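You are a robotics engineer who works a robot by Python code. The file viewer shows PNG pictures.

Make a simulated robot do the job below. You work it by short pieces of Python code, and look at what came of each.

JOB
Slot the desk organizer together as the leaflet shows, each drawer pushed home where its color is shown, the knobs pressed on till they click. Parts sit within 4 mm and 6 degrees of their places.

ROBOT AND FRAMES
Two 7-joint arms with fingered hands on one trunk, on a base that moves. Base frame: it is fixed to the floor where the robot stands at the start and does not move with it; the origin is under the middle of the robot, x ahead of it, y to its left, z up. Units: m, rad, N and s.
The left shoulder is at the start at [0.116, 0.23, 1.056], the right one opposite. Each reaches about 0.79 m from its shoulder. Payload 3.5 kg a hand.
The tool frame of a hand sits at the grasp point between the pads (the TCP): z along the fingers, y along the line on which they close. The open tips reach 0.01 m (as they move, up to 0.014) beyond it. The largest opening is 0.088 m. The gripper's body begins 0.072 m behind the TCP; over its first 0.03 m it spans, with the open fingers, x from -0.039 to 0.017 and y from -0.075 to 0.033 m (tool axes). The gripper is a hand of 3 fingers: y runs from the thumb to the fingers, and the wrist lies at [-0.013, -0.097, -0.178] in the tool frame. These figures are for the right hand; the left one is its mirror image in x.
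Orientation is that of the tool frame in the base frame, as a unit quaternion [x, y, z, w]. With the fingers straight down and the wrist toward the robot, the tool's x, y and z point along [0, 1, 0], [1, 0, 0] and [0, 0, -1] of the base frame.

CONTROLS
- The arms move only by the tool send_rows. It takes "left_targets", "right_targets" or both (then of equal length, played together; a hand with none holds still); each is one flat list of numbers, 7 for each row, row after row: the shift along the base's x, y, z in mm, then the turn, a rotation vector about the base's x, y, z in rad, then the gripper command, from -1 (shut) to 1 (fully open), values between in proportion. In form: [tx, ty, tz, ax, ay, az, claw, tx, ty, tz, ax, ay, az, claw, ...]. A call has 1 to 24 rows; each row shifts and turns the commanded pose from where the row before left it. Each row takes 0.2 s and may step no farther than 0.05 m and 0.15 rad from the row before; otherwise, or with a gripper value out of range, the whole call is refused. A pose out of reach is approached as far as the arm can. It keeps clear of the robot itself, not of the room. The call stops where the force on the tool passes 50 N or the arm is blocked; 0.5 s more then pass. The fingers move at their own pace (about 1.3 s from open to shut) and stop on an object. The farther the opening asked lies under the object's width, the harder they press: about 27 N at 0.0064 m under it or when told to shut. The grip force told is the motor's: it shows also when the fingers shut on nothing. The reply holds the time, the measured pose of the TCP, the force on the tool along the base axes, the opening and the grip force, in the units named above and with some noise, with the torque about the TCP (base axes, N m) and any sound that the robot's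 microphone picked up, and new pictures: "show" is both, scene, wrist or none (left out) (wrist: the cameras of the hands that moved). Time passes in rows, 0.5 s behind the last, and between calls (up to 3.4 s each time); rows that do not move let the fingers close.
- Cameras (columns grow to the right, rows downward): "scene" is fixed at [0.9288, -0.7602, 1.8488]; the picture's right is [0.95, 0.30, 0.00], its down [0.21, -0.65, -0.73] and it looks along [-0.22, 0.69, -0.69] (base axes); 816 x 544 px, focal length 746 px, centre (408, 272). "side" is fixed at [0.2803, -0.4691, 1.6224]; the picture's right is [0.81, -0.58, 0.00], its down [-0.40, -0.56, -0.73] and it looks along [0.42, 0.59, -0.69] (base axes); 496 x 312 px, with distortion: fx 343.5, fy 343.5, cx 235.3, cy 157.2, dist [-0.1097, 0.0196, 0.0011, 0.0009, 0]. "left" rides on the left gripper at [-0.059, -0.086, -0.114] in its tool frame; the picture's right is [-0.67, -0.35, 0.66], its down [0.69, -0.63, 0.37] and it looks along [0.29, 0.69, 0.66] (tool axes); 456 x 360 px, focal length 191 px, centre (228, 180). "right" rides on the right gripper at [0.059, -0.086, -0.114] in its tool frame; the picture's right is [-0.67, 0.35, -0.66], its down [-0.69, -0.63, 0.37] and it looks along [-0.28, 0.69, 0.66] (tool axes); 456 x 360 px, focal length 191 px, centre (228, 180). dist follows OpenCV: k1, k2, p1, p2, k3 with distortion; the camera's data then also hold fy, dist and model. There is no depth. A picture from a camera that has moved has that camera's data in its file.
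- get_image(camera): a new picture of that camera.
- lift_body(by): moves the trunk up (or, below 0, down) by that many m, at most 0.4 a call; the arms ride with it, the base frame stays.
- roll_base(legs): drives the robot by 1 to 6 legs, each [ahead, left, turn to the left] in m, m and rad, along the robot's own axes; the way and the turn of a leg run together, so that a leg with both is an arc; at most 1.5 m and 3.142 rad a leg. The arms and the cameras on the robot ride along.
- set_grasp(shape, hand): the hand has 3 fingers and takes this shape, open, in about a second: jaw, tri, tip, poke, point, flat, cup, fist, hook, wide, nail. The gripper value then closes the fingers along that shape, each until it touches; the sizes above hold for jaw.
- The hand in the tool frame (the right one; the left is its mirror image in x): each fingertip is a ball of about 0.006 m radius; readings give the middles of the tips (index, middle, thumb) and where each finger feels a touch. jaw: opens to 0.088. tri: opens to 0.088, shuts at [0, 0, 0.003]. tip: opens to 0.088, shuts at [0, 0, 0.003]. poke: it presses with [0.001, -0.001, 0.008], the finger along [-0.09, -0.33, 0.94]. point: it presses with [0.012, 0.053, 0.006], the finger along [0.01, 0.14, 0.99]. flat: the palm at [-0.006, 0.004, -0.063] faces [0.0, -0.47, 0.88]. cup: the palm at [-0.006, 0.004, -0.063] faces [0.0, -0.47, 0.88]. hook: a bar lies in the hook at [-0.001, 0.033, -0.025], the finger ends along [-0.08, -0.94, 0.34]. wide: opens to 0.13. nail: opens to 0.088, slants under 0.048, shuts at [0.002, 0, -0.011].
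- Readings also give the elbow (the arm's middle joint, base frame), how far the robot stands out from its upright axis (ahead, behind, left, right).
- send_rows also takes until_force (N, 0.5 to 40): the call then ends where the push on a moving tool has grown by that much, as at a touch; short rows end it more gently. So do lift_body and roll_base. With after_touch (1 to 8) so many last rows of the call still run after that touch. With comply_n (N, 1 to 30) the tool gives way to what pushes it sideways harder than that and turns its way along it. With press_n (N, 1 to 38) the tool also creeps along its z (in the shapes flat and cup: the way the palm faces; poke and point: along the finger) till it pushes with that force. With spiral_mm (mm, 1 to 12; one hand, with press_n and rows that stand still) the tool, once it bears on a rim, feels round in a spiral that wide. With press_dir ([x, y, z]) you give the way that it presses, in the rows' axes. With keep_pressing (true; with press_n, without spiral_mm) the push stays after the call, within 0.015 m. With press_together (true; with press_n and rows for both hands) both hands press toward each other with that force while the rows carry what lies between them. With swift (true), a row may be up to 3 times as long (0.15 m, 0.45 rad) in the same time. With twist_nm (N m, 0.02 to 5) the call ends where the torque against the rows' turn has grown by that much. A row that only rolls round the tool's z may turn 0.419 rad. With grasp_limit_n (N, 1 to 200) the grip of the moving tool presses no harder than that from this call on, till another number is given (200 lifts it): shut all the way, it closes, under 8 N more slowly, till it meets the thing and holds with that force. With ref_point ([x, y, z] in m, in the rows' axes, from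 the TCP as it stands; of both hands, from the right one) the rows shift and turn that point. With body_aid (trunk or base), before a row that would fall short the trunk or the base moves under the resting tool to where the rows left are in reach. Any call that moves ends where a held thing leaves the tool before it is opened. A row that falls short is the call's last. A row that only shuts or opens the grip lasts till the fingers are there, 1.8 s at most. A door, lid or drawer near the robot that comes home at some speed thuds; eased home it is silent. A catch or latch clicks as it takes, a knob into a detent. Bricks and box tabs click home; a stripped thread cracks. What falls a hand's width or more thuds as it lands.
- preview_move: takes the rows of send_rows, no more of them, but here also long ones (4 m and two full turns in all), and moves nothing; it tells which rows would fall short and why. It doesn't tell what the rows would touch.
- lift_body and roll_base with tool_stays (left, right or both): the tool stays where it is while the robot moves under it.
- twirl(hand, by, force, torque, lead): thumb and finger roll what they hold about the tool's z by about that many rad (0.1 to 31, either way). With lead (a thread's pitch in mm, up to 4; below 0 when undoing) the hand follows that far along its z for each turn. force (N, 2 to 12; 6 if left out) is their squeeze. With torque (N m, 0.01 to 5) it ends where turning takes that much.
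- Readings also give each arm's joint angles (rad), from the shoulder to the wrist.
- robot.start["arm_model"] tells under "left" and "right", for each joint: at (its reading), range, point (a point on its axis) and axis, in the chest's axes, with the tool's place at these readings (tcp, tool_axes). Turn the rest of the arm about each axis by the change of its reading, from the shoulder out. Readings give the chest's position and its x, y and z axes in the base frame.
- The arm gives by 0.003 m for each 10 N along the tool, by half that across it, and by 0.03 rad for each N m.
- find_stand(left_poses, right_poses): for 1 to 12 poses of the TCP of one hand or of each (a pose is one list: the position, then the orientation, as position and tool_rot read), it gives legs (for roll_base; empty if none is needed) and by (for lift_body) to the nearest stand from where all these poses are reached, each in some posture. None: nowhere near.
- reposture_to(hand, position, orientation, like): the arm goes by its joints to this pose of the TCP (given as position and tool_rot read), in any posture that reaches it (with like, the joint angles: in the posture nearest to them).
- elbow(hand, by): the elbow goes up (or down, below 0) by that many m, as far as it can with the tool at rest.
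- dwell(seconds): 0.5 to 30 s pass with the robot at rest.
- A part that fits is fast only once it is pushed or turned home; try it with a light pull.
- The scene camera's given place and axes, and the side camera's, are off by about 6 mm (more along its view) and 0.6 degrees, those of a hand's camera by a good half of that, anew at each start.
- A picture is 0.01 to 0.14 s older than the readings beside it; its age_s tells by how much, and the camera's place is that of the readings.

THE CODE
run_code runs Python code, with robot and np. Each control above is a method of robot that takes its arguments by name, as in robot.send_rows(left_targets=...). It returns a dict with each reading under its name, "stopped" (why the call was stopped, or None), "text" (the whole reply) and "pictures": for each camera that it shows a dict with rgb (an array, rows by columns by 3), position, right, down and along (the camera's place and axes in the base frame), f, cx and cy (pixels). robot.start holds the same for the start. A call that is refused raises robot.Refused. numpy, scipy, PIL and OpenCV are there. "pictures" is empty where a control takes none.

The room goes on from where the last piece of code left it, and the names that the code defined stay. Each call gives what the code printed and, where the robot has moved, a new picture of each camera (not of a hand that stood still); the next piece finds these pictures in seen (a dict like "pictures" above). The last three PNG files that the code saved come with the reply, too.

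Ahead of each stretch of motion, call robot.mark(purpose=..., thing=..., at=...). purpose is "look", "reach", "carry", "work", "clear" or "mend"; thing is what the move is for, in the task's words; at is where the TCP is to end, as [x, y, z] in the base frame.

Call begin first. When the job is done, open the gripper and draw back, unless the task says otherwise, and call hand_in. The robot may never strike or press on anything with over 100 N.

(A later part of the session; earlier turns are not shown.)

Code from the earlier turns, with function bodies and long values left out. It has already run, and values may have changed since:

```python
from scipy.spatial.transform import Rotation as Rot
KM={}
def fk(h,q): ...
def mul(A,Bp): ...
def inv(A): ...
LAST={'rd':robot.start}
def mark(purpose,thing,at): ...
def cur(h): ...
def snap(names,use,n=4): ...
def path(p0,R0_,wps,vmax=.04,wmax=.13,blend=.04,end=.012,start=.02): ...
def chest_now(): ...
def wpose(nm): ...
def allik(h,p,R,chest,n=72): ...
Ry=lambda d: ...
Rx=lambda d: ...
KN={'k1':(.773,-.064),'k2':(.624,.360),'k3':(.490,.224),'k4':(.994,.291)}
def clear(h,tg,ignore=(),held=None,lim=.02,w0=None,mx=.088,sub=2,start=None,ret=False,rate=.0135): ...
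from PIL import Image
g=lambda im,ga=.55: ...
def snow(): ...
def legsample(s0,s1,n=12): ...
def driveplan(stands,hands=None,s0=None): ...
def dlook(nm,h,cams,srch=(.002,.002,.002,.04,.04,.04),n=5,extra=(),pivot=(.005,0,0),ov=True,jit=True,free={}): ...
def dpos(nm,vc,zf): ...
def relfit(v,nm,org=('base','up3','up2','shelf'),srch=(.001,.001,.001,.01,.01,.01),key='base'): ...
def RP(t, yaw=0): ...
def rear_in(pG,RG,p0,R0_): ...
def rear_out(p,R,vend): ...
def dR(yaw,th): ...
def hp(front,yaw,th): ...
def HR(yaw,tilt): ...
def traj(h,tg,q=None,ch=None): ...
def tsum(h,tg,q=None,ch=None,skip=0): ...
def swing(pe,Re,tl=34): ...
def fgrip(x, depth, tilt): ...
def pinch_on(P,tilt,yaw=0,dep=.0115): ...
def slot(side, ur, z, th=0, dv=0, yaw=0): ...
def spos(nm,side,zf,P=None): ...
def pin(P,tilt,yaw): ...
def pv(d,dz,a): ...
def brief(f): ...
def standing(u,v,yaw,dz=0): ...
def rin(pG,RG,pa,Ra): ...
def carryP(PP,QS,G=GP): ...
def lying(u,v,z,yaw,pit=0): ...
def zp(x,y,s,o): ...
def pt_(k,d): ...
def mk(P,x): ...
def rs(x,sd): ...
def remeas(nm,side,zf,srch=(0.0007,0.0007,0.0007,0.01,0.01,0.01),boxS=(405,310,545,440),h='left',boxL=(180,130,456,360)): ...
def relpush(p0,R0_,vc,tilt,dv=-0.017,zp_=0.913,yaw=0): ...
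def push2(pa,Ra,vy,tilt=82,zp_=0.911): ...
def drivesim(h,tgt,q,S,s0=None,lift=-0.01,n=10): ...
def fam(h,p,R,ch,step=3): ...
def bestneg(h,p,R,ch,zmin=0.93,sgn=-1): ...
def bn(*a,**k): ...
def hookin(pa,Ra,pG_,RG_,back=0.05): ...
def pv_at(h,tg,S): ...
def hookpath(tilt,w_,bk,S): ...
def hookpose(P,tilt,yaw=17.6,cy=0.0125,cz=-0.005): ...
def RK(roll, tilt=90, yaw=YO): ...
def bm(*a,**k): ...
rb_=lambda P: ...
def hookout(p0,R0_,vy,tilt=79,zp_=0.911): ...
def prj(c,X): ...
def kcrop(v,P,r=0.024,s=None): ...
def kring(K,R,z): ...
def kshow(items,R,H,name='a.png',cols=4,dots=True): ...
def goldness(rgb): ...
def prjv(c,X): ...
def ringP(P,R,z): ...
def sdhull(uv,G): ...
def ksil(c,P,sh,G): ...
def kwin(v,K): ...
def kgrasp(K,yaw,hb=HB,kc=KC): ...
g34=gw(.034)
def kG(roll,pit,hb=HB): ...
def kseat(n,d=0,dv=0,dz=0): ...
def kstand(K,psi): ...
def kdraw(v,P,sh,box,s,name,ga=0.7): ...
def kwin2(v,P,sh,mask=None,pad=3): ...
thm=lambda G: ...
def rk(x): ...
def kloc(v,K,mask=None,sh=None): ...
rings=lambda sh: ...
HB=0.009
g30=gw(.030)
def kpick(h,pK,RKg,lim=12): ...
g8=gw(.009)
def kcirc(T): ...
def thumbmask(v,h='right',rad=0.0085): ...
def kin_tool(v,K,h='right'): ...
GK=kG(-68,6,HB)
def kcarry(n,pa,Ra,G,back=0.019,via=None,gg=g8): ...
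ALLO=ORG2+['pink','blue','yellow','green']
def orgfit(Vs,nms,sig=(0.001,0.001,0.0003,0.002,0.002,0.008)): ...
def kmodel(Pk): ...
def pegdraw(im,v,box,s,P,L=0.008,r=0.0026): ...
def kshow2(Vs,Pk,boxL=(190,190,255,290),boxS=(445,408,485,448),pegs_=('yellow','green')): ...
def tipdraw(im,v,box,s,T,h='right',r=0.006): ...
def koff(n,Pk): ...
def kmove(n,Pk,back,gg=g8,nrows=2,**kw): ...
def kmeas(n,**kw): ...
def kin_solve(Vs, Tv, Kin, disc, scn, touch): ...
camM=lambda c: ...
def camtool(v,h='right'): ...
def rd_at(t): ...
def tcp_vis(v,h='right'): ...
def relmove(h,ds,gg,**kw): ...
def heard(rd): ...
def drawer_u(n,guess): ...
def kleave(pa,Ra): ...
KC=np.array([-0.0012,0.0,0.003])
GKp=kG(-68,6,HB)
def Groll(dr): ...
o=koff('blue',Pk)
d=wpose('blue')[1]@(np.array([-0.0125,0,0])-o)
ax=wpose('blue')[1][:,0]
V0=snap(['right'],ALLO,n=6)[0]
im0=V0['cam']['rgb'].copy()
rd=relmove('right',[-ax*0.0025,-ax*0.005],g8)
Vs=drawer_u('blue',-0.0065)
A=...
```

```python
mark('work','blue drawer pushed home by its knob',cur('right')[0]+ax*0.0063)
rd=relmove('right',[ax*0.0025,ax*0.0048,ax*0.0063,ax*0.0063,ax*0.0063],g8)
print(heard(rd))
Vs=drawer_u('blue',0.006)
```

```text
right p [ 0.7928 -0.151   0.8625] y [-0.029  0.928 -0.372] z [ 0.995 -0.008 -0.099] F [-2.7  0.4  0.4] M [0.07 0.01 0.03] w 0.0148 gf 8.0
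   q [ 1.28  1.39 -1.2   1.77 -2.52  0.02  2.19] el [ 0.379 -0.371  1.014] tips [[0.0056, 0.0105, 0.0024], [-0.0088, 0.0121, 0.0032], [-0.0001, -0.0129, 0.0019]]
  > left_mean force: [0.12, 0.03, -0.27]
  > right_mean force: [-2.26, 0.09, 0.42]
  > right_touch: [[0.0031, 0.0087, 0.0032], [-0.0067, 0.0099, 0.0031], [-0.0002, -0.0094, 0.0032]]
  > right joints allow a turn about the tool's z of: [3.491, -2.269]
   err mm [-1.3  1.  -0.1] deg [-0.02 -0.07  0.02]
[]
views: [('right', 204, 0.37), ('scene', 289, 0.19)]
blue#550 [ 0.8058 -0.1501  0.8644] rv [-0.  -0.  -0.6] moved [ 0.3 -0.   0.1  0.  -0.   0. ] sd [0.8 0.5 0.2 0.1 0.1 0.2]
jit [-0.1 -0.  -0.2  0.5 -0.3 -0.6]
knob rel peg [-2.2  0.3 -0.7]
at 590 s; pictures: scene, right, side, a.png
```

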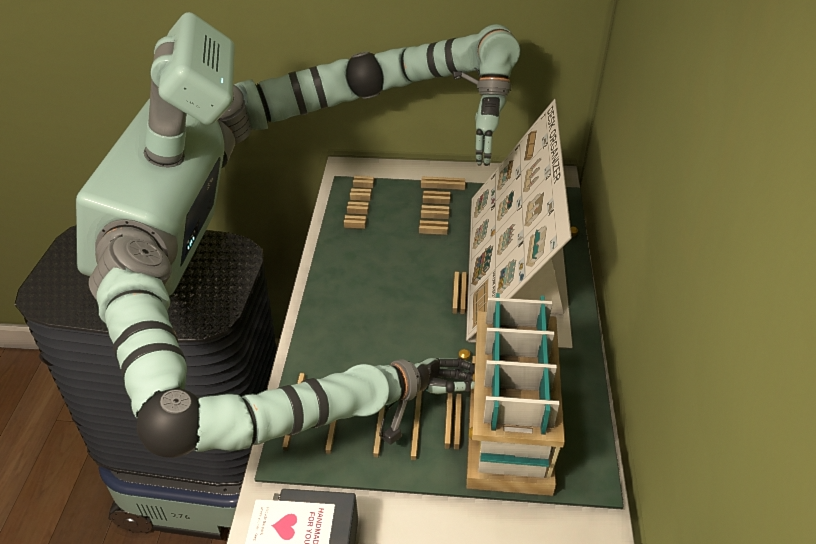

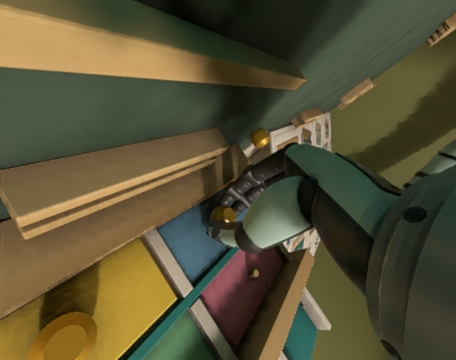

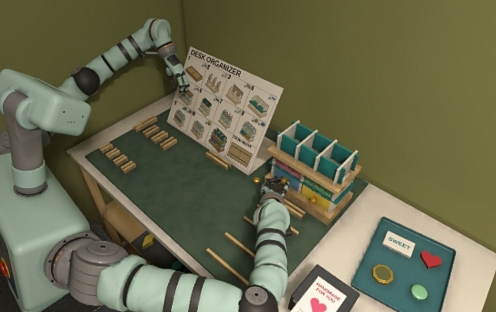

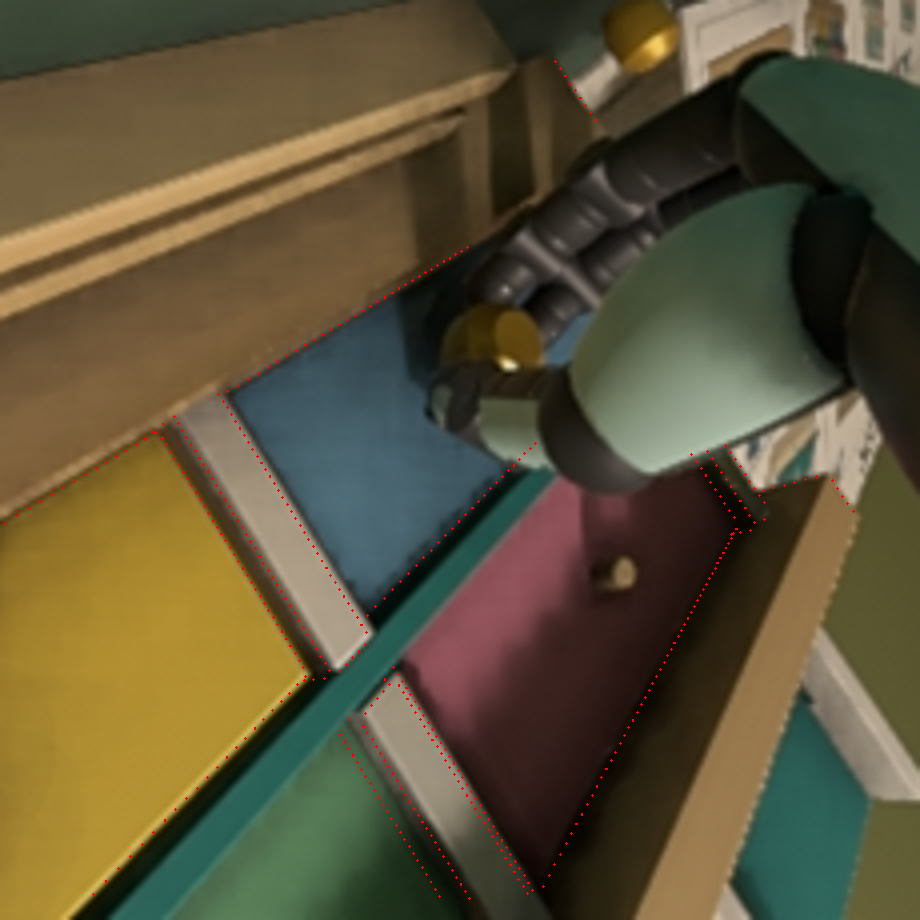

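```python
print(KM['right']['lim'])
Vs=snap(['right','scene'],ALLO,n=8)
print(kloc(Vs[1],KN['k1']), KN['k1'])
for psi in (-130,-120,-110,-100,-95,-90,-80,-70,-60,-45,-30,-15,0,20,40):
    pK,RKg=mul(kstand(KN['k1'],psi),GKp)
    r=clear('right',[(pK+[0,0,0.02],RKg,g30),(pK,RKg,g30)],ignore=('k1',),w0=0.030,start=(pK+[0,0,0.04],RKg),ret=True,lim=0.02)
    print(psi,112+psi,np.round(RKg[:,2],2),{k:(round(float(v[0])*1e3,1),v[1]) for k,v in r.items()})
```

```text
[[-1.1519  2.9671]
 [-0.4014  2.5656]
 [-2.5656  2.5656]
 [ 0.0349  2.5133]
 [-2.8623  2.8623]
 [-2.8623  2.8623]
 [-3.002   3.002 ]]
[ 0.7731 -0.0594] (np.float64(0.7734561207604346), np.float64(-0.06060610495369839))
-130 -18 [ 0.07  0.08 -0.99] {'base': (-6.4, 'mid'), 'top': (5.3, 'palm'), 'shelf': (-6.3, 'mid'), 'up3': (0.1, 'mid'), 'pink': (10.1, 'mid'), 'blue': (10.5, 'mid'), 'table': (1.8, 'thumb')}
-120 -8 [ 0.05  0.09 -0.99] {'base': (-1.8, 'mid'), 'top': (4.6, 'palm'), 'shelf': (-5.7, 'mid'), 'up3': (4.1, 'mid'), 'pink': (13.5, 'mid'), 'blue': (14.7, 'mid'), 'table': (1.8, 'thumb')}
-110 2 [ 0.04  0.1  -0.99] {'base': (3.7, 'mid'), 'top': (2.7, 'palm'), 'shelf': (-2.6, 'mid'), 'up3': (6.8, 'mid'), 'pink': (16.4, 'mid'), 'blue': (17.5, 'mid'), 'table': (1.8, 'thumb')}
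-100 12 [ 0.02  0.1  -0.99] {'base': (9.5, 'mid'), 'top': (1.0, 'palm'), 'shelf': (-0.2, 'mid'), 'up3': (9.1, 'palm'), 'pink': (18.6, 'palm'), 'leaf': (16.9, 'idx'), 'table': (1.8, 'thumb'), 'lfoot': (19.8, 'idx')}
-95 17 [ 0.01  0.1  -0.99] {'base': (12.5, 'mid'), 'top': (0.4, 'palm'), 'shelf': (1.3, 'palm'), 'up3': (9.9, 'palm'), 'pink': (19.4, 'palm'), 'leaf': (14.0, 'idx'), 'table': (1.8, 'thumb'), 'lfoot': (18.3, 'idx')}
-90 22 [-0.    0.1  -0.99] {'base': (15.3, 'mid'), 'top': (0.0, 'palm'), 'shelf': (1.9, 'palm'), 'up3': (11.0, 'palm'), 'leaf': (11.2, 'idx'), 'table': (1.8, 'thumb'), 'lfoot': (16.8, 'idx')}
-80 32 [-0.02  0.1  -0.99] {'top': (-0.6, 'palm'), 'shelf': (3.9, 'palm'), 'up3': (12.0, 'palm'), 'leaf': (6.1, 'idx'), 'base': (19.2, 'mid'), 'table': (1.8, 'thumb'), 'lfoot': (14.2, 'idx')}
-70 42 [-0.04  0.1  -0.99] {'top': (-3.6, 'palm'), 'up3': (12.3, 'palm'), 'leaf': (2.8, 'idx'), 'shelf': (5.8, 'palm'), 'table': (1.8, 'thumb'), 'lfoot': (12.1, 'idx')}
-60 52 [-0.05  0.09 -0.99] {'top': (-6.2, 'palm'), 'up3': (10.2, 'palm'), 's4': (17.6, 'palm'), 'pink': (18.4, 'palm'), 'leaf': (2.6, 'idx'), 'shelf': (5.9, 'palm'), 'table': (1.8, 'thumb'), 'lfoot': (10.5, 'idx')}
-45 67 [-0.07  0.07 -0.99] {'base': (16.3, 'thumb'), 'top': (-15.7, 'wrist'), 'up3': (5.4, 'palm'), 'longA': (6.3, 'wrist'), 's3': (-6.3, 'wrist'), 's4': (3.1, 'wrist'), 'pink': (4.2, 'wrist'), 'leaf': (1.5, 'mid'), 'shelf': (6.6, 'palm'), 'table': (1.8, 'thumb'), 'lfoot': (9.3, 'idx')}
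-30 82 [-0.09  0.05 -0.99] {'base': (8.9, 'thumb'), 'top': (-35.0, 'wrist'), 'up3': (-3.5, 'wrist'), 'longA': (-21.8, 'wrist'), 's2': (16.7, 'wrist'), 's3': (-34.5, 'wrist'), 's4': (-11.6, 'wrist'), 'pink': (-12.5, 'wrist'), 'leaf': (0.8, 'mid'), 'shelf': (5.5, 'palm'), 'table': (1.8, 'thumb'), 'lfoot': (10.1, 'mid'), 'up2': (15.1, 'wrist')}
-15 97 [-0.1   0.03 -0.99] {'base': (0.9, 'thumb'), 'top': (-38.8, 'wrist'), 'shelf': (5.3, 'palm'), 'up3': (-13.6, 'wrist'), 'longA': (-49.0, 'wrist'), 's3': (-39.7, 'wrist'), 's4': (-23.4, 'wrist'), 'pink': (-25.3, 'wrist'), 'leaf': (4.6, 'mid'), 'blue': (15.3, 'thumb'), 'up2': (10.2, 'wrist'), 'table': (1.8, 'thumb'), 'lfoot': (8.4, 'mid')}
0 112 [-0.1   0.   -0.99] {'base': (-6.9, 'thumb'), 'top': (-38.8, 'wrist'), 'shelf': (0.2, 'thumb'), 'up3': (-23.0, 'wrist'), 'longA': (-36.4, 'wrist'), 'longB': (-3.2, 'wrist'), 's3': (-25.8, 'wrist'), 's4': (-31.1, 'wrist'), 'pink': (-24.5, 'wrist'), 'blue': (10.3, 'thumb'), 'leaf': (9.5, 'mid'), 'table': (1.8, 'thumb'), 'lfoot': (8.6, 'mid'), 'up2': (18.5, 'wrist')}
20 132 [-0.1  -0.04 -0.99] {'base': (-9.6, 'thumb'), 'top': (-38.8, 'wrist'), 'shelf': (-7.3, 'thumb'), 'up3': (-35.2, 'wrist'), 'longA': (-22.1, 'wrist'), 'longB': (-28.1, 'wrist'), 's3': (-18.4, 'cam'), 's4': (-44.2, 'wrist'), 'pink': (-21.8, 'wrist'), 'blue': (8.7, 'thumb'), 'up2': (11.8, 'cam'), 'leaf': (15.6, 'mid'), 'table': (1.8, 'thumb'), 'lfoot': (13.4, 'mid'), 'back': (19.3, 'wrist')}
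40 152 [-0.08 -0.07 -0.99] {'base': (-1.4, 'thumb'), 'top': (-27.3, 'wrist'), 'shelf': (-5.3, 'thumb'), 'up3': (-18.4, 'wrist'), 'longA': (-4.7, 'wrist'), 'longB': (-36.7, 'wrist'), 's3': (-2.4, 'cam'), 's4': (-27.7, 'wrist'), 'pink': (-3.1, 'wrist'), 'leaf': (12.8, 'wrist'), 'blue': (15.3, 'thumb'), 'table': (1.8, 'thumb'), 'back': (12.4, 'wrist')}
at 590 s; pictures: none, as the robot has not moved
```

```python
def kpose(K,yaw,tilt,lean,hb=HB,kc=KC):
    R=Rx(lean)@HR(yaw,tilt); return np.array([K[0],K[1],0.8107+hb])-R@kc,R
K1=np.array([0.7733,-0.060])
for yaw in (5,15,25,35,45,55):
  for tilt in (0,6):
    for lean in (-6,-3,0):
        pK,RKg=kpose(K1,yaw,tilt,lean)
        r=clear('right',[(pK+[-0.002,0,0.02],RKg,g30),(pK,RKg,g30)],ignore=('k1',),w0=0.030,start=(pK+[-0.015,0,0.04],RKg),ret=True,lim=0.02)
        r=sorted(r.items(),key=lambda kv:kv[1][0])
        print(yaw,tilt,lean,np.round(RKg[:,2],2),'axis in tool',np.round(-RKg[2],2),[(k,round(float(v[0])*1e3,1),v[1]) for k,v in r[:4]])
```

```text
5 0 -6 [ 0.   -0.1  -0.99] axis in tool [0.1  0.01 0.99] [('table', 1.7, 'idx'), ('base', 9.3, 'mid'), ('shelf', 10.6, 'mid'), ('leaf', 11.7, 'idx')]
5 0 -3 [ 0.   -0.05 -1.  ] axis in tool [0.05 0.   1.  ] [('table', 2.1, 'idx'), ('shelf', 7.4, 'mid'), ('base', 9.3, 'mid'), ('top', 12.0, 'palm')]
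5 0 0 [ 0.  0. -1.] axis in tool [-0. -0.  1.] [('table', 2.5, 'idx'), ('shelf', 3.9, 'mid'), ('base', 8.3, 'mid'), ('top', 9.5, 'palm')]
5 6 -6 [ 0.1  -0.1  -0.99] axis in tool [ 0.11 -0.09  0.99] [('table', 0.4, 'thumb'), ('base', 9.6, 'mid'), ('shelf', 11.3, 'mid'), ('leaf', 12.4, 'idx')]
5 6 -3 [ 0.1  -0.05 -0.99] axis in tool [ 0.06 -0.1   0.99] [('table', 0.3, 'thumb'), ('shelf', 8.7, 'mid'), ('base', 9.4, 'mid'), ('top', 14.3, 'palm')]
5 6 0 [ 0.1   0.   -0.99] axis in tool [ 0.01 -0.1   0.99] [('table', 0.3, 'thumb'), ('shelf', 6.1, 'mid'), ('base', 8.8, 'mid'), ('top', 12.0, 'palm')]
15 0 -6 [ 0.   -0.1  -0.99] axis in tool [0.1  0.03 0.99] [('table', 1.3, 'idx'), ('leaf', 6.8, 'idx'), ('base', 13.2, 'mid'), ('shelf', 14.2, 'palm')]
15 0 -3 [ 0.   -0.05 -1.  ] axis in tool [0.05 0.01 1.  ] [('table', 1.9, 'idx'), ('leaf', 8.9, 'idx'), ('shelf', 10.6, 'palm'), ('top', 12.4, 'palm')]
15 0 0 [ 0.  0. -1.] axis in tool [-0. -0.  1.] [('table', 2.5, 'idx'), ('shelf', 7.2, 'palm'), ('top', 9.6, 'palm'), ('leaf', 10.9, 'idx')]
15 6 -6 [ 0.1  -0.1  -0.99] axis in tool [ 0.13 -0.07  0.99] [('table', 0.8, 'thumb'), ('leaf', 7.1, 'idx'), ('base', 13.4, 'mid'), ('shelf', 16.8, 'mid')]
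15 6 -3 [ 0.1  -0.05 -0.99] axis in tool [ 0.08 -0.09  0.99] [('table', 0.6, 'thumb'), ('leaf', 9.0, 'idx'), ('base', 13.3, 'mid'), ('shelf', 13.8, 'mid')]
15 6 0 [ 0.1   0.   -0.99] axis in tool [ 0.03 -0.1   0.99] [('table', 0.3, 'thumb'), ('shelf', 10.6, 'mid'), ('leaf', 10.9, 'idx'), ('base', 13.2, 'mid')]
25 0 -6 [ 0.   -0.1  -0.99] axis in tool [0.09 0.04 0.99] [('table', 1.0, 'idx'), ('leaf', 1.9, 'idx'), ('lfoot', 14.1, 'idx'), ('top', 15.4, 'palm')]
25 0 -3 [ 0.   -0.05 -1.  ] axis in tool [0.05 0.02 1.  ] [('table', 1.7, 'idx'), ('leaf', 3.6, 'idx'), ('top', 12.5, 'palm'), ('shelf', 13.5, 'palm')]
25 0 0 [ 0.  0. -1.] axis in tool [-0. -0.  1.] [('table', 2.5, 'idx'), ('leaf', 5.3, 'idx'), ('top', 9.8, 'palm'), ('shelf', 9.9, 'palm')]
25 6 -6 [ 0.1  -0.1  -0.99] axis in tool [ 0.14 -0.05  0.99] [('table', 1.3, 'thumb'), ('leaf', 1.7, 'idx'), ('lfoot', 14.7, 'idx'), ('base', 17.3, 'mid')]
25 6 -3 [ 0.1  -0.05 -0.99] axis in tool [ 0.09 -0.07  0.99] [('table', 0.9, 'thumb'), ('leaf', 3.6, 'idx'), ('lfoot', 15.1, 'idx'), ('base', 17.2, 'mid')]
25 6 0 [ 0.1   0.   -0.99] axis in tool [ 0.04 -0.09  0.99] [('table', 0.5, 'thumb'), ('leaf', 5.6, 'idx'), ('shelf', 14.3, 'palm'), ('top', 15.4, 'palm')]
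35 0 -6 [ 0.   -0.1  -0.99] axis in tool [0.09 0.06 0.99] [('leaf', -3.0, 'idx'), ('table', 0.7, 'idx'), ('lfoot', 11.2, 'idx'), ('top', 14.2, 'palm')]
35 0 -3 [ 0.   -0.05 -1.  ] axis in tool [0.04 0.03 1.  ] [('leaf', -1.2, 'idx'), ('table', 1.6, 'idx'), ('top', 11.2, 'palm'), ('lfoot', 11.8, 'idx')]
35 0 0 [ 0.  0. -1.] axis in tool [-0. -0.  1.] [('leaf', 0.7, 'idx'), ('table', 2.5, 'idx'), ('top', 8.9, 'palm'), ('lfoot', 12.3, 'idx')]
35 6 -6 [ 0.1  -0.1  -0.99] axis in tool [ 0.15 -0.03  0.99] [('leaf', -1.3, 'idx'), ('table', 1.8, 'thumb'), ('lfoot', 11.8, 'idx')]
35 6 -3 [ 0.1  -0.05 -0.99] axis in tool [ 0.1  -0.06  0.99] [('leaf', 0.6, 'idx'), ('table', 1.2, 'thumb'), ('lfoot', 12.4, 'idx'), ('top', 18.2, 'palm')]
35 6 0 [ 0.1   0.   -0.99] axis in tool [ 0.06 -0.09  0.99] [('table', 0.6, 'thumb'), ('leaf', 2.6, 'idx'), ('lfoot', 12.9, 'idx'), ('top', 16.1, 'palm')]
45 0 -6 [ 0.   -0.1  -0.99] axis in tool [0.07 0.07 0.99] [('leaf', -3.5, 'idx'), ('table', 0.5, 'idx'), ('lfoot', 8.9, 'idx'), ('top', 11.3, 'palm')]
45 0 -3 [ 0.   -0.05 -1.  ] axis in tool [0.04 0.04 1.  ] [('leaf', -1.9, 'idx'), ('table', 1.5, 'idx'), ('top', 9.3, 'palm'), ('lfoot', 9.6, 'idx')]
45 0 0 [ 0.  0. -1.] axis in tool [-0. -0.  1.] [('leaf', -0.2, 'idx'), ('table', 2.5, 'idx'), ('top', 7.7, 'palm'), ('lfoot', 10.3, 'idx')]
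45 6 -6 [ 0.1  -0.1  -0.99] axis in tool [0.15 0.   0.99] [('leaf', -0.8, 'idx'), ('table', 1.6, 'idx'), ('lfoot', 9.5, 'idx'), ('top', 19.4, 'palm')]
45 6 -3 [ 0.1  -0.05 -0.99] axis in tool [ 0.11 -0.04  0.99] [('leaf', 0.7, 'idx'), ('table', 1.6, 'thumb'), ('lfoot', 10.2, 'idx'), ('top', 16.8, 'palm')]
45 6 0 [ 0.1   0.   -0.99] axis in tool [ 0.07 -0.07  0.99] [('table', 0.9, 'thumb'), ('leaf', 2.3, 'idx'), ('lfoot', 10.8, 'idx'), ('top', 14.9, 'palm')]
55 0 -6 [ 0.   -0.1  -0.99] axis in tool [0.06 0.09 0.99] [('leaf', -1.4, 'idx'), ('table', 0.3, 'idx'), ('top', 6.8, 'wrist'), ('lfoot', 7.3, 'idx')]
55 0 -3 [ 0.   -0.05 -1.  ] axis in tool [0.03 0.04 1.  ] [('leaf', -0.1, 'idx'), ('table', 1.4, 'idx'), ('top', 6.0, 'palm'), ('lfoot', 8.1, 'idx')]
55 0 0 [ 0.  0. -1.] axis in tool [-0. -0.  1.] [('leaf', 1.3, 'idx'), ('table', 2.5, 'idx'), ('top', 5.0, 'palm'), ('lfoot', 8.8, 'idx')]
55 6 -6 [ 0.1  -0.1  -0.99] axis in tool [0.15 0.03 0.99] [('leaf', 0.3, 'mid'), ('table', 1.1, 'idx'), ('lfoot', 7.8, 'idx'), ('top', 17.1, 'palm')]
55 6 -3 [ 0.1  -0.05 -0.99] axis in tool [ 0.12 -0.02  0.99] [('leaf', 1.7, 'idx'), ('table', 2.0, 'thumb'), ('lfoot', 8.5, 'idx'), ('top', 15.6, 'palm')]
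55 6 0 [ 0.1   0.   -0.99] axis in tool [ 0.09 -0.06  0.99] [('table', 1.1, 'thumb'), ('leaf', 2.8, 'idx'), ('lfoot', 9.3, 'idx'), ('top', 13.7, 'palm')]
at 590 s; pictures: none, as the robot has not moved
```

```python
pK,RKg=kpose(K1,12,3,-2)
G1=mul(inv(kstand(K1,0)),(pK,RKg))
pa,Ra=cur('right')
t0_,w_=kleave(pa,Ra)
def tok1(mid):
    return t0_+path(t0_[-1][0],Ra,w_+mid+[(pK+[-0.03,-0.003,0.055],RKg,g34),(pK+[-0.004,0,0.024],RKg,g34)],vmax=0.045,wmax=0.12,blend=0.02,start=0.01,end=0.012)
for mid in ([(np.array([0.70,-0.06,0.91]),HR(70,25),g34)],[(np.array([0.70,-0.04,0.90]),HR(90,15),g34),(np.array([0.71,-0.05,0.89]),HR(50,8),g34)],[(np.array([0.70,-0.06,0.91]),HR(50,40),g34)],[(np.array([0.72,-0.08,0.91]),HR(30,50),g34)]):
    tg=tok1(mid); print(len(tg)); clear('right',tg); print(tsum('right',tg)[0]); print(pv_at('right',tg[:24],snow()))
Q,err,E=traj('right',tg); print(np.round(Q,2))
fam('right',pK,RKg,chest_now(),step=4)
```

```text
27
right clear: base 1.0(idx@0), blue 2.9(thumb@1), k1 9.0(idx@26), shelf 11.6(mid@26), top 12.2(palm@25), rails 12.3(cam@0), leaf 14.1(idx@26)
margin 0.05 (q3@17) min|q6| 0.01 maxstep 0.75 err 96.8 elz 1.01 end [2.4, 0.8, -2.5, 1.7, 1.4, -0.4, 1.4]
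24:he shoulder)
29
right clear: base 1.0(idx@0), blue 2.9(thumb@1), k1 9.0(idx@28), shelf 11.6(mid@28), top 12.2(palm@27), rails 12.3(cam@0), leaf 14.1(idx@28)
margin 0.05 (q3@22) min|q6| 0.01 maxstep 1.00 err 208.1 elz 1.01 end [2.4, 0.8, -2.5, 1.7, 1.4, -0.4, 1.4]
ok
27
right clear: base 1.0(idx@0), blue 2.9(thumb@1), k1 9.0(idx@26), shelf 11.6(mid@26), top 12.2(palm@25), rails 12.3(cam@0), leaf 14.1(idx@26)
margin 0.05 (q7@12) min|q6| 0.02 maxstep 0.43 err 46.3 elz 0.90 end [1.2, 0.7, -0.5, 1.7, -2.8, 1.7, 3.0]
22,23,24:he shoulder)
29
right clear: base 1.0(idx@0), blue 2.9(thumb@1), k1 9.0(idx@28), shelf 11.6(mid@28), top 12.2(palm@27), rails 12.3(cam@0), leaf 14.1(idx@28)
margin 0.05 (q7@11) min|q6| 0.02 maxstep 0.43 err 79.9 elz 0.81 end [1.2, 0.7, -0.5, 1.7, -2.8, 1.7, 3.0]
18,19,20,21,22:he shoulder)
[[ 1.29  1.37 -1.23  1.75 -2.51  0.02  2.19]
 [ 1.3   1.37 -1.23  1.75 -2.51  0.02  2.19]
 [ 1.25  1.39 -1.18  1.79 -2.52  0.04  2.18]
 [ 1.31  1.44 -1.23  1.87 -2.5   0.09  2.2 ]
 [ 1.61  1.48 -1.52  1.93 -2.33  0.14  2.19]
 [ 1.99  1.46 -1.88  1.96 -2.03  0.14  2.09]
 [ 2.25  1.4  -2.13  1.97 -1.6   0.14  1.85]
 [ 2.21  1.42 -2.08  1.99 -1.81  0.13  2.14]
 [ 2.01  1.47 -1.85  2.01 -2.09  0.19  2.43]
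 [ 1.82  1.49 -1.62  2.04 -2.28  0.24  2.64]
 [ 1.63  1.49 -1.42  2.06 -2.45  0.29  2.84]
 [ 1.43  1.47 -1.19  2.08 -2.56  0.36  2.95]
 [ 1.19  1.41 -0.91  2.09 -2.6   0.45  2.95]
 [ 1.01  1.32 -0.69  2.1  -2.66  0.55  2.95]
 [ 0.89  1.22 -0.52  2.12 -2.72  0.65  2.95]
 [ 0.8   1.1  -0.4   2.14 -2.8   0.75  2.95]
 [ 0.7   0.85 -0.21  2.15 -2.81  0.92  2.76]
 [ 0.67  0.7  -0.12  2.17 -2.81  1.02  2.72]
 [ 0.66  0.69 -0.14  2.2  -2.81  1.04  2.89]
 [ 0.71  0.73 -0.18  2.2  -2.81  1.16  2.95]
 [ 0.79  0.77 -0.23  2.18 -2.81  1.29  2.95]
 [ 0.87  0.8  -0.28  2.14 -2.81  1.41  2.95]
 [ 0.95  0.82 -0.33  2.08 -2.81  1.52  2.95]
 [ 1.03  0.83 -0.37  2.02 -2.81  1.63  2.95]
 [ 1.1   0.82 -0.42  1.94 -2.81  1.72  2.95]
 [ 1.17  0.81 -0.45  1.85 -2.81  1.81  2.95]
 [ 1.21  0.79 -0.48  1.77 -2.81  1.83  2.95]
 [ 1.21  0.75 -0.49  1.7  -2.81  1.78  2.95]
 [ 1.2   0.73 -0.5   1.66 -2.81  1.74  2.95]]
[ 1.6  1.  -1.3  1.6 -2.4  1.1 -2.6] [ 0.47 -0.29  1.03] 0.43
[ 1.3  0.9 -0.9  1.6 -2.7  1.4 -2.8] [ 0.46 -0.29  0.96] 0.17
[1.  0.1 0.2 1.6 2.6 2.  2.3] [ 0.44 -0.11  0.81] 0.3
[ 1.1 -0.1  0.4  1.6  2.3  2.   2.1] [ 0.44 -0.04  0.82] 0.25
[ 2.3  0.9 -2.3  1.6 -2.   0.5 -2. ] [ 0.48 -0.22  1.17] 0.25
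[ 2.   1.  -1.9  1.6 -2.2  0.8 -2.3] [ 0.48 -0.26  1.11] 0.66
[ 1.7  1.  -1.4  1.6 -2.4  1.1 -2.5] [ 0.48 -0.29  1.04] 0.48
at 590 s; pictures: scene, side
```

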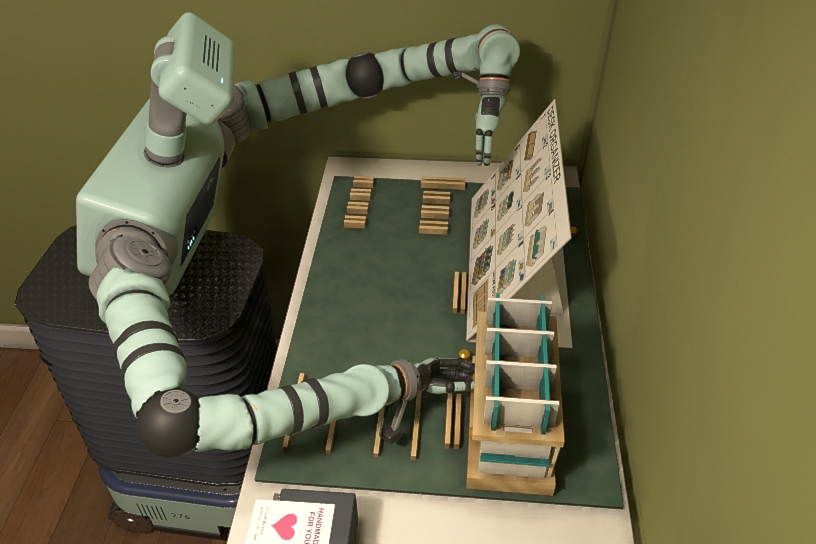

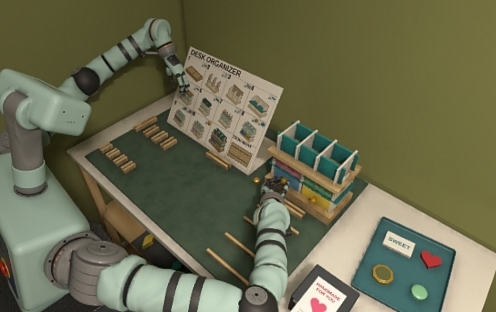

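```python
def kpose2(K,yaw,tilt,lean,hb=HB,kc=KC):
    return kpose(K,yaw,tilt,lean,hb,kc)
for yaw in (60,70,80,90,100):
  for tilt in (12,16,20):
    for lean in (-3,3):
        pK,RKg=kpose(K1,yaw,tilt,lean,hb=0.0095)
        r=clear('right',[(pK+[-0.005,0,0.02],RKg,g30),(pK,RKg,g30)],ignore=('k1',),w0=0.030,start=(pK+[-0.02,0,0.04],RKg),ret=True,lim=0.02)
        r=sorted(r.items(),key=lambda kv:kv[1][0])
        Q,E,Wp=allik('right',pK,RKg,chest_now()); lim=KM['right']['lim']
        ok=(E[:,2]>0.93)&(Q[:,5]>0)&(Q[:,6]>0)&(Q[:,2]<0.5)&(Q[:,4]<0.5)
        if ok.any():
            Qo=Q[ok]; mg=np.minimum(Qo-lim[:,0],lim[:,1]-Qo).min(1); j=mg.argmax(); s='%.2f %s elz %.2f'%(mg[j],np.round(Qo[j],1).tolist(),E[ok][j,2])
        else: s='--'
        print(yaw,tilt,lean,np.round(-RKg[2],2),[(k,round(float(v[0])*1e3,1),v[1]) for k,v in r[:4]],s)
```

```text
60 12 -3 [ 0.21 -0.06  0.98] [('table', 1.5, 'thumb'), ('leaf', 3.5, 'mid'), ('lfoot', 8.5, 'idx'), ('base', 18.6, 'thumb')] 0.71 [1.2, 0.9, -0.7, 1.5, -2.2, 1.2, 2.3] elz 0.94
60 12 3 [ 0.15 -0.15  0.98] [('table', -0.3, 'thumb'), ('leaf', 6.3, 'idx'), ('lfoot', 9.8, 'idx'), ('base', 18.7, 'thumb')] 0.79 [1.9, 1.1, -1.8, 1.5, -1.0, 0.5, 2.2] elz 1.09
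60 16 -3 [ 0.26 -0.09  0.96] [('table', 0.7, 'thumb'), ('leaf', 4.9, 'mid'), ('lfoot', 8.7, 'idx'), ('base', 18.4, 'thumb')] 0.68 [1.2, 0.9, -0.7, 1.5, -2.2, 1.2, 2.3] elz 0.94
60 16 3 [ 0.21 -0.18  0.96] [('table', -1.1, 'thumb'), ('leaf', 7.2, 'idx'), ('lfoot', 10.0, 'idx'), ('base', 18.5, 'thumb')] 0.74 [1.9, 1.1, -1.8, 1.5, -1.0, 0.4, 2.3] elz 1.09
60 20 -3 [ 0.32 -0.13  0.94] [('table', -0.0, 'thumb'), ('leaf', 5.9, 'idx'), ('lfoot', 8.9, 'idx'), ('base', 18.2, 'thumb')] 0.64 [1.2, 0.9, -0.7, 1.6, -2.2, 1.1, 2.4] elz 0.94
60 20 3 [ 0.27 -0.22  0.94] [('table', -1.9, 'thumb'), ('leaf', 8.0, 'idx'), ('lfoot', 10.2, 'idx'), ('base', 18.2, 'thumb')] 0.67 [1.1, 0.9, -0.6, 1.6, -2.1, 1.0, 2.3] elz 0.93
70 12 -3 [ 0.21 -0.02  0.98] [('table', 2.1, 'idx'), ('leaf', 2.6, 'mid'), ('lfoot', 7.6, 'idx'), ('base', 15.3, 'thumb')] 0.94 [1.3, 0.9, -0.9, 1.4, -1.9, 1.2, 2.1] elz 0.97
70 12 3 [ 0.18 -0.12  0.98] [('table', 0.3, 'thumb'), ('leaf', 5.4, 'mid'), ('lfoot', 9.1, 'idx'), ('base', 15.3, 'thumb')] 1.04 [1.7, 1.1, -1.5, 1.4, -1.1, 0.8, 2.0] elz 1.05
70 16 -3 [ 0.28 -0.04  0.96] [('table', 1.7, 'thumb'), ('leaf', 3.7, 'mid'), ('lfoot', 7.7, 'idx'), ('base', 15.1, 'thumb')] 0.90 [1.3, 1.0, -0.9, 1.5, -1.9, 1.1, 2.1] elz 0.97
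70 16 3 [ 0.24 -0.14  0.96] [('table', -0.3, 'thumb'), ('leaf', 6.2, 'mid'), ('lfoot', 9.1, 'idx'), ('base', 15.2, 'thumb')] 1.01 [1.7, 1.1, -1.5, 1.4, -1.2, 0.7, 2.0] elz 1.05
70 20 -3 [ 0.34 -0.07  0.94] [('table', 1.2, 'thumb'), ('leaf', 4.6, 'mid'), ('lfoot', 7.8, 'idx'), ('base', 15.0, 'thumb')] 0.86 [1.3, 1.0, -0.9, 1.5, -1.9, 1.0, 2.1] elz 0.97
70 20 3 [ 0.3  -0.17  0.94] [('table', -0.8, 'thumb'), ('leaf', 7.1, 'mid'), ('lfoot', 9.2, 'idx'), ('base', 15.0, 'thumb')] 0.97 [1.7, 1.1, -1.5, 1.5, -1.2, 0.5, 2.0] elz 1.06
80 12 -3 [0.21 0.02 0.98] [('table', 1.4, 'idx'), ('leaf', 2.8, 'mid'), ('lfoot', 8.4, 'idx'), ('top', 9.1, 'wrist')] 1.20 [1.6, 1.0, -1.3, 1.3, -1.5, 1.1, 1.8] elz 1.03
80 12 3 [ 0.2  -0.09  0.98] [('table', 0.9, 'thumb'), ('leaf', 5.1, 'mid'), ('top', 8.9, 'wrist'), ('lfoot', 9.7, 'idx')] 1.24 [1.5, 1.0, -1.1, 1.3, -1.4, 1.1, 1.7] elz 1.01
80 16 -3 [0.28 0.   0.96] [('table', 1.2, 'idx'), ('leaf', 3.8, 'mid'), ('lfoot', 8.4, 'idx'), ('base', 11.7, 'thumb')] 1.15 [1.5, 1.0, -1.2, 1.4, -1.6, 1.0, 1.8] elz 1.02
80 16 3 [ 0.26 -0.1   0.96] [('table', 0.6, 'thumb'), ('leaf', 6.1, 'mid'), ('lfoot', 9.6, 'idx'), ('base', 11.7, 'thumb')] 1.17 [1.5, 1.0, -1.1, 1.3, -1.4, 1.0, 1.8] elz 1.01
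80 20 -3 [ 0.35 -0.01  0.94] [('table', 1.0, 'idx'), ('leaf', 4.8, 'mid'), ('lfoot', 8.3, 'idx'), ('base', 11.6, 'thumb')] 1.08 [1.5, 1.0, -1.2, 1.4, -1.6, 1.0, 1.9] elz 1.02
80 20 3 [ 0.33 -0.11  0.94] [('table', 0.3, 'thumb'), ('leaf', 7.1, 'mid'), ('lfoot', 9.5, 'idx'), ('base', 11.6, 'thumb')] 1.10 [1.5, 1.1, -1.1, 1.4, -1.4, 0.9, 1.8] elz 1.01
90 12 -3 [0.21 0.05 0.98] [('top', -1.1, 'wrist'), ('table', 0.6, 'idx'), ('leaf', 4.5, 'mid'), ('base', 8.2, 'thumb')] 1.14 [1.6, 0.9, -1.2, 1.2, -1.5, 1.3, 1.5] elz 1.01
90 12 3 [ 0.21 -0.05  0.98] [('top', -2.3, 'wrist'), ('table', 1.7, 'thumb'), ('s3', 6.2, 'wrist'), ('leaf', 6.6, 'mid')] 1.12 [1.5, 0.9, -1.1, 1.2, -1.4, 1.3, 1.5] elz 1.01
90 16 -3 [0.28 0.05 0.96] [('table', 0.2, 'idx'), ('leaf', 5.3, 'mid'), ('top', 8.1, 'wrist'), ('base', 8.2, 'thumb')] 1.23 [1.5, 1.0, -1.2, 1.3, -1.5, 1.2, 1.6] elz 1.02
90 16 3 [ 0.28 -0.05  0.96] [('table', 1.6, 'thumb'), ('leaf', 7.2, 'mid'), ('top', 7.4, 'wrist'), ('base', 8.2, 'thumb')] 1.21 [1.5, 1.0, -1.1, 1.2, -1.4, 1.2, 1.5] elz 1.01
90 20 -3 [0.34 0.05 0.94] [('table', -0.2, 'idx'), ('leaf', 5.9, 'mid'), ('base', 8.2, 'thumb'), ('lfoot', 9.3, 'mid')] 1.17 [1.5, 1.0, -1.2, 1.3, -1.5, 1.1, 1.6] elz 1.02
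90 20 3 [ 0.34 -0.05  0.94] [('table', 1.5, 'thumb'), ('leaf', 7.7, 'mid'), ('base', 8.2, 'thumb'), ('lfoot', 11.0, 'mid')] 1.19 [1.5, 1.0, -1.1, 1.3, -1.4, 1.1, 1.5] elz 1.01
100 12 -3 [0.2  0.09 0.98] [('top', -10.9, 'wrist'), ('s3', -2.8, 'wrist'), ('table', -0.1, 'idx'), ('s4', 0.1, 'wrist')] 1.02 [1.6, 0.9, -1.1, 1.1, -1.6, 1.5, 1.3] elz 1.01
100 12 3 [ 0.21 -0.02  0.98] [('top', -13.0, 'wrist'), ('s3', -9.8, 'wrist'), ('table', 2.0, 'idx'), ('longA', 2.5, 'wrist')] 1.01 [1.6, 0.9, -1.1, 1.0, -1.5, 1.5, 1.2] elz 1.01
100 16 -3 [0.26 0.1  0.96] [('top', -1.9, 'wrist'), ('table', -0.7, 'idx'), ('base', 4.7, 'thumb'), ('leaf', 7.1, 'mid')] 1.12 [1.6, 0.9, -1.2, 1.2, -1.6, 1.4, 1.3] elz 1.02
100 16 3 [ 0.28 -0.    0.96] [('top', -3.2, 'wrist'), ('table', 1.3, 'idx'), ('s3', 2.9, 'wrist'), ('base', 4.7, 'thumb')] 1.10 [1.5, 0.9, -1.1, 1.1, -1.5, 1.3, 1.3] elz 1.01
100 20 -3 [0.33 0.11 0.94] [('table', -1.4, 'idx'), ('base', 4.7, 'thumb'), ('top', 7.3, 'wrist'), ('leaf', 7.4, 'mid')] 1.21 [1.6, 1.0, -1.2, 1.2, -1.6, 1.3, 1.4] elz 1.02
100 20 3 [0.35 0.01 0.94] [('table', 0.7, 'idx'), ('base', 4.7, 'thumb'), ('top', 6.5, 'wrist'), ('leaf', 8.8, 'mid')] 1.19 [1.5, 1.0, -1.1, 1.2, -1.4, 1.2, 1.3] elz 1.01
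at 590 s; pictures: none, as the robot has not moved
```

```python
pK,RKg=kpose(K1,84,15,1,hb=0.0092)
def Gfor(pK,RKg,K,ydir):
    # knob->tool transform, with the knob frame rolled so that the tool's y lies along ydir (v,z) at the peg
    best=None
    for psi in np.arange(-180,180,0.5):
        G=mul(inv(kstand(K,psi)),(pK,RKg)); y=G[1][:,1]; s=(y[1]*ydir[0]+y[2]*ydir[1])
        if best is None or s>best[0]: best=(s,psi,G)
    return best[2]
pa,Ra=cur('right')
t0_,w_=kleave(pa,Ra)
for mid in ([(np.array([0.725,-0.07,0.895]),HR(97,38),g34)],[]):
    tg=t0_+path(t0_[-1][0],Ra,w_[:2]+[(pa+[-0.05,0.045,0.035],Ry(20)@Ra,g34)]+mid+[(pK+[-0.028,-0.002,0.05],Ry(-4)@RKg,g30),(pK+[-0.007,-0.001,0.024],RKg,g30)],vmax=0.045,wmax=0.12,blend=0.02,start=0.01,end=0.012)
    print(len(tg)); clear('right',tg); s,qe=tsum('right',tg); print(s); print(pv_at('right',tg[:24],snow()))
for a in (-35,-22,-10,0,10):
    G1=Gfor(pK,RKg,K1,(np.cos(np.radians(a)),np.sin(np.radians(a))))
    pP_,RP_=mul(kseat('green',-0.019),G1); pe,Re=mul(kseat('green',-0.002),G1)
    t2=path(pK,RKg,[(pK+[-0.004,0,0.02],RKg,g8),(pK+[-0.035,-0.004,0.055],Ry(-6)@RKg,g8),(pP_+[-0.045,0.07,0.0],Ry(30)@RP_,g8),(pP_+[-0.012,0.012,0.0],Ry(5)@RP_,g8),(pP_,RP_,g8)],vmax=0.04,wmax=0.11,blend=0.025,start=0.01,end=0.006)+[(pe,Re,g8)]
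    print(a,len(t2),np.round(Re[:,2],2)); clear('right',t2,ignore=('k1',),w0=0.015,rate=0,start=(pK,RKg)); print(tsum('right',t2,qe)[0])
```

```text
17
right clear: base 1.0(idx@0), blue 2.9(thumb@1), k1 9.8(thumb@16), rails 12.3(cam@0), shelf 13.8(thumb@1), leaf 19.4(mid@16)
margin 0.05 (q3@6) min|q6| 0.02 maxstep 0.62 err 326.9 elz 1.01 end [2.6, 0.8, -2.5, 1.7, -1.8, -0.7, 3.0]
ok
17
right clear: base 1.0(idx@0), blue 2.9(thumb@1), k1 9.8(thumb@16), rails 12.3(cam@0), shelf 13.8(thumb@1), leaf 19.4(mid@16)
margin 0.05 (q3@7) min|q6| 0.02 maxstep 0.57 err 326.9 elz 1.01 end [2.6, 0.8, -2.5, 1.7, -1.8, -0.7, 3.0]
ok
-35 21 [0.97 0.17 0.18]
right clear: shelf 4.3(idx@20), green 4.5(idx@20), table 6.6(idx@0), top 8.8(thumb@20), leaf 12.2(mid@0), base 12.4(thumb@0), yellow 13.2(idx@20), lfoot 18.2(idx@0)
margin 0.05 (q3@0) min|q6| 0.42 maxstep 0.22 err 314.9 elz 1.08 end [1.7, 1.5, -1.9, 1.5, -2.2, -0.7, 2.0]
-22 20 [0.97 0.13 0.22]
right clear: bbox 2.1(wrist@19), green 4.5(idx@19), shelf 6.1(idx@19), table 6.5(idx@0), leaf 12.2(mid@0), base 12.4(thumb@0), top 12.6(wrist@0), yellow 15.1(idx@19), lfoot 18.2(idx@0)
margin 0.05 (q3@0) min|q6| 0.38 maxstep 0.20 err 314.9 elz 1.07 end [1.7, 1.5, -1.9, 1.5, -1.9, -0.9, 2.1]
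-10 20 [0.97 0.08 0.24]
right clear: bbox -17.9(wrist@19), green 4.5(idx@19), table 6.4(idx@0), shelf 8.3(idx@19), leaf 12.1(mid@0), base 12.3(thumb@0), top 12.6(wrist@0), yellow 17.4(idx@19), lfoot 18.0(idx@0)
margin 0.05 (q3@0) min|q6| 0.33 maxstep 0.15 err 314.6 elz 1.07 end [1.7, 1.4, -2.0, 1.4, -1.7, -1.1, 2.1]
0 19 [0.97 0.03 0.26]
right clear: bbox -24.8(wrist@18), table -5.7(cam@17), green 4.5(idx@18), shelf 10.4(idx@18), top 11.2(mid@18), leaf 12.2(mid@0), base 12.4(thumb@0), lfoot 18.2(idx@0), yellow 19.5(idx@18)
margin 0.05 (q3@0) min|q6| 0.29 maxstep 0.21 err 314.9 elz 1.06 end [1.7, 1.4, -2.0, 1.4, -1.5, -1.2, 2.2]
10 19 [ 0.97 -0.01  0.26]
right clear: table -21.4(cam@17), bbox -17.8(wrist@18), green 4.5(idx@18), rails 8.8(cam@13), top 9.0(mid@18), leaf 12.2(mid@0), base 12.4(thumb@0), shelf 12.6(thumb@18), lfoot 18.2(idx@0)
margin 0.05 (q3@0) min|q6| 0.24 maxstep 0.28 err 314.9 elz 1.05 end [1.6, 1.4, -2.0, 1.4, -1.4, -1.3, 2.3]
at 590 s; pictures: scene, side
```

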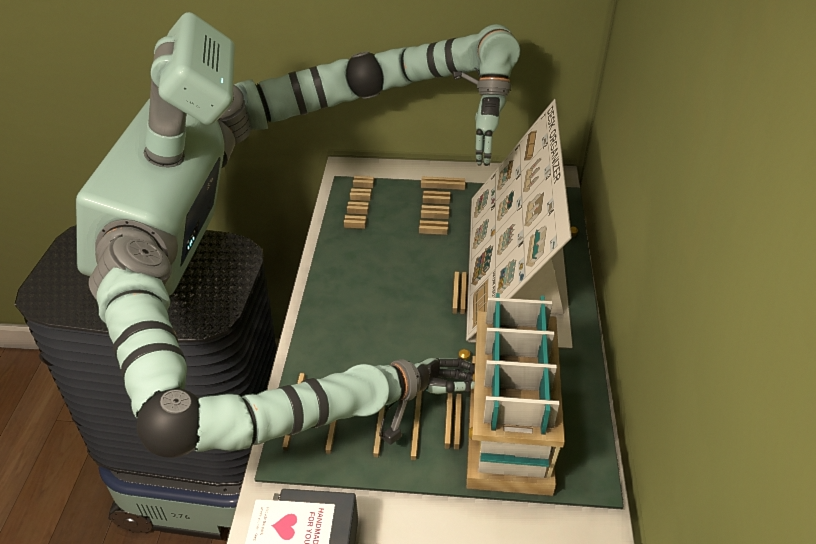

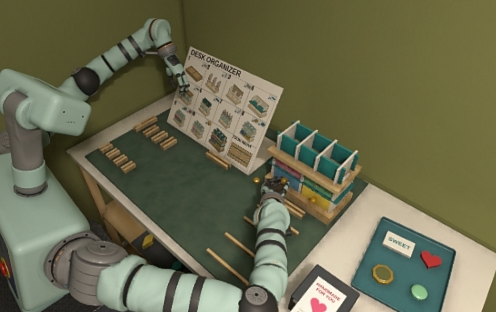

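```python
ch=chest_now(); q0=np.array(LAST['rd']['right_joint angles'])
def fkT(h,q,ch):
    P,Rm,pts,_=fk(h,q); return ch[1]@P+ch[0],ch[1]@Rm
dq=np.zeros(7); dq[5]=0.01
print('joint6 axis',np.round(Rot.from_matrix(fkT('right',q0+dq,ch)[1]@fkT('right',q0,ch)[1].T).as_rotvec()/0.01,2))
Q,E,Wp=allik('right',pK+[-0.028,-0.002,0.05],Ry(-4)@RKg,ch); ok=(Q[:,5]>0)&(Q[:,6]>0)&(Q[:,2]<0.5)&(Q[:,4]<0.5); Qo=Q[ok]; qT=Qo[np.abs(Qo[:,2]+1.15).argmin()]; print(qT.round(2))
qs=np.array([1.25,1.39,-1.18,1.79,-2.52,0.04,2.18])
for t in np.linspace(0,1,9):
    p_,R_=fkT('right',qs+(qT-qs)*t,ch); print(round(t,2),p_.round(3),R_[:,1].round(2),R_[:,2].round(2))
Q,err,E=traj('right',tg); print(np.c_[np.round(Q,2),np.round(err*1000)])
```

```text
joint6 axis [-0.1   0.62 -0.78]
[ 1.55  1.15 -1.13  1.54 -1.48  1.04  1.83]
0.0 [ 0.782 -0.149  0.862] [-0.03  0.93 -0.37] [ 0.99 -0.   -0.1 ]
0.12 [ 0.796 -0.155  0.86 ] [ 0.03  0.95 -0.31] [ 0.97 -0.1  -0.2 ]
0.25 [ 0.803 -0.158  0.856] [ 0.09  0.96 -0.26] [ 0.93 -0.17 -0.32]
0.38 [ 0.806 -0.155  0.851] [ 0.13  0.97 -0.21] [ 0.87 -0.21 -0.45]
0.5 [ 0.802 -0.146  0.847] [ 0.15  0.98 -0.16] [ 0.79 -0.22 -0.57]
0.62 [ 0.794 -0.132  0.844] [ 0.16  0.98 -0.12] [ 0.69 -0.2  -0.69]
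0.75 [ 0.782 -0.113  0.845] [ 0.15  0.99 -0.07] [ 0.58 -0.15 -0.8 ]
0.88 [ 0.765 -0.09   0.85 ] [ 0.13  0.99 -0.01] [ 0.46 -0.07 -0.89]
1.0 [ 0.745 -0.064  0.862] [0.1  0.99 0.05] [ 0.33  0.02 -0.95]
[[  1.29   1.37  -1.23   1.75  -2.51   0.02   2.19   0.  ]
 [  1.3    1.37  -1.23   1.75  -2.51   0.02   2.19   0.  ]
 [  1.25   1.39  -1.18   1.79  -2.52   0.04   2.18   0.  ]
 [  1.31   1.44  -1.23   1.86  -2.5    0.09   2.2    0.  ]
 [  1.61   1.48  -1.52   1.92  -2.33   0.12   2.19   0.  ]
 [  2.     1.45  -1.94   1.93  -2.04   0.09   2.11   0.  ]
 [  2.47   1.25  -2.51   1.91  -1.72  -0.15   2.21   0.  ]
 [  2.48   1.21  -2.52   1.88  -2.14  -0.15   2.77   3.  ]
 [  2.54   1.13  -2.52   1.85  -2.16  -0.23   2.95  62.  ]
 [  2.62   1.05  -2.52   1.84  -2.04  -0.32   2.95 137.  ]
 [  2.66   0.99  -2.52   1.85  -1.98  -0.39   2.95 191.  ]
 [  2.7    0.94  -2.52   1.85  -1.93  -0.45   2.95 233.  ]
 [  2.72   0.9   -2.52   1.85  -1.9   -0.5    2.95 267.  ]
 [  2.73   0.87  -2.52   1.84  -1.87  -0.55   2.95 294.  ]
 [  2.71   0.84  -2.52   1.81  -1.86  -0.6    2.95 312.  ]
 [  2.66   0.79  -2.52   1.75  -1.85  -0.64   2.95 322.  ]
 [  2.63   0.76  -2.52   1.7   -1.85  -0.66   2.95 327.  ]]
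at 590 s; pictures: none, as the robot has not moved
```

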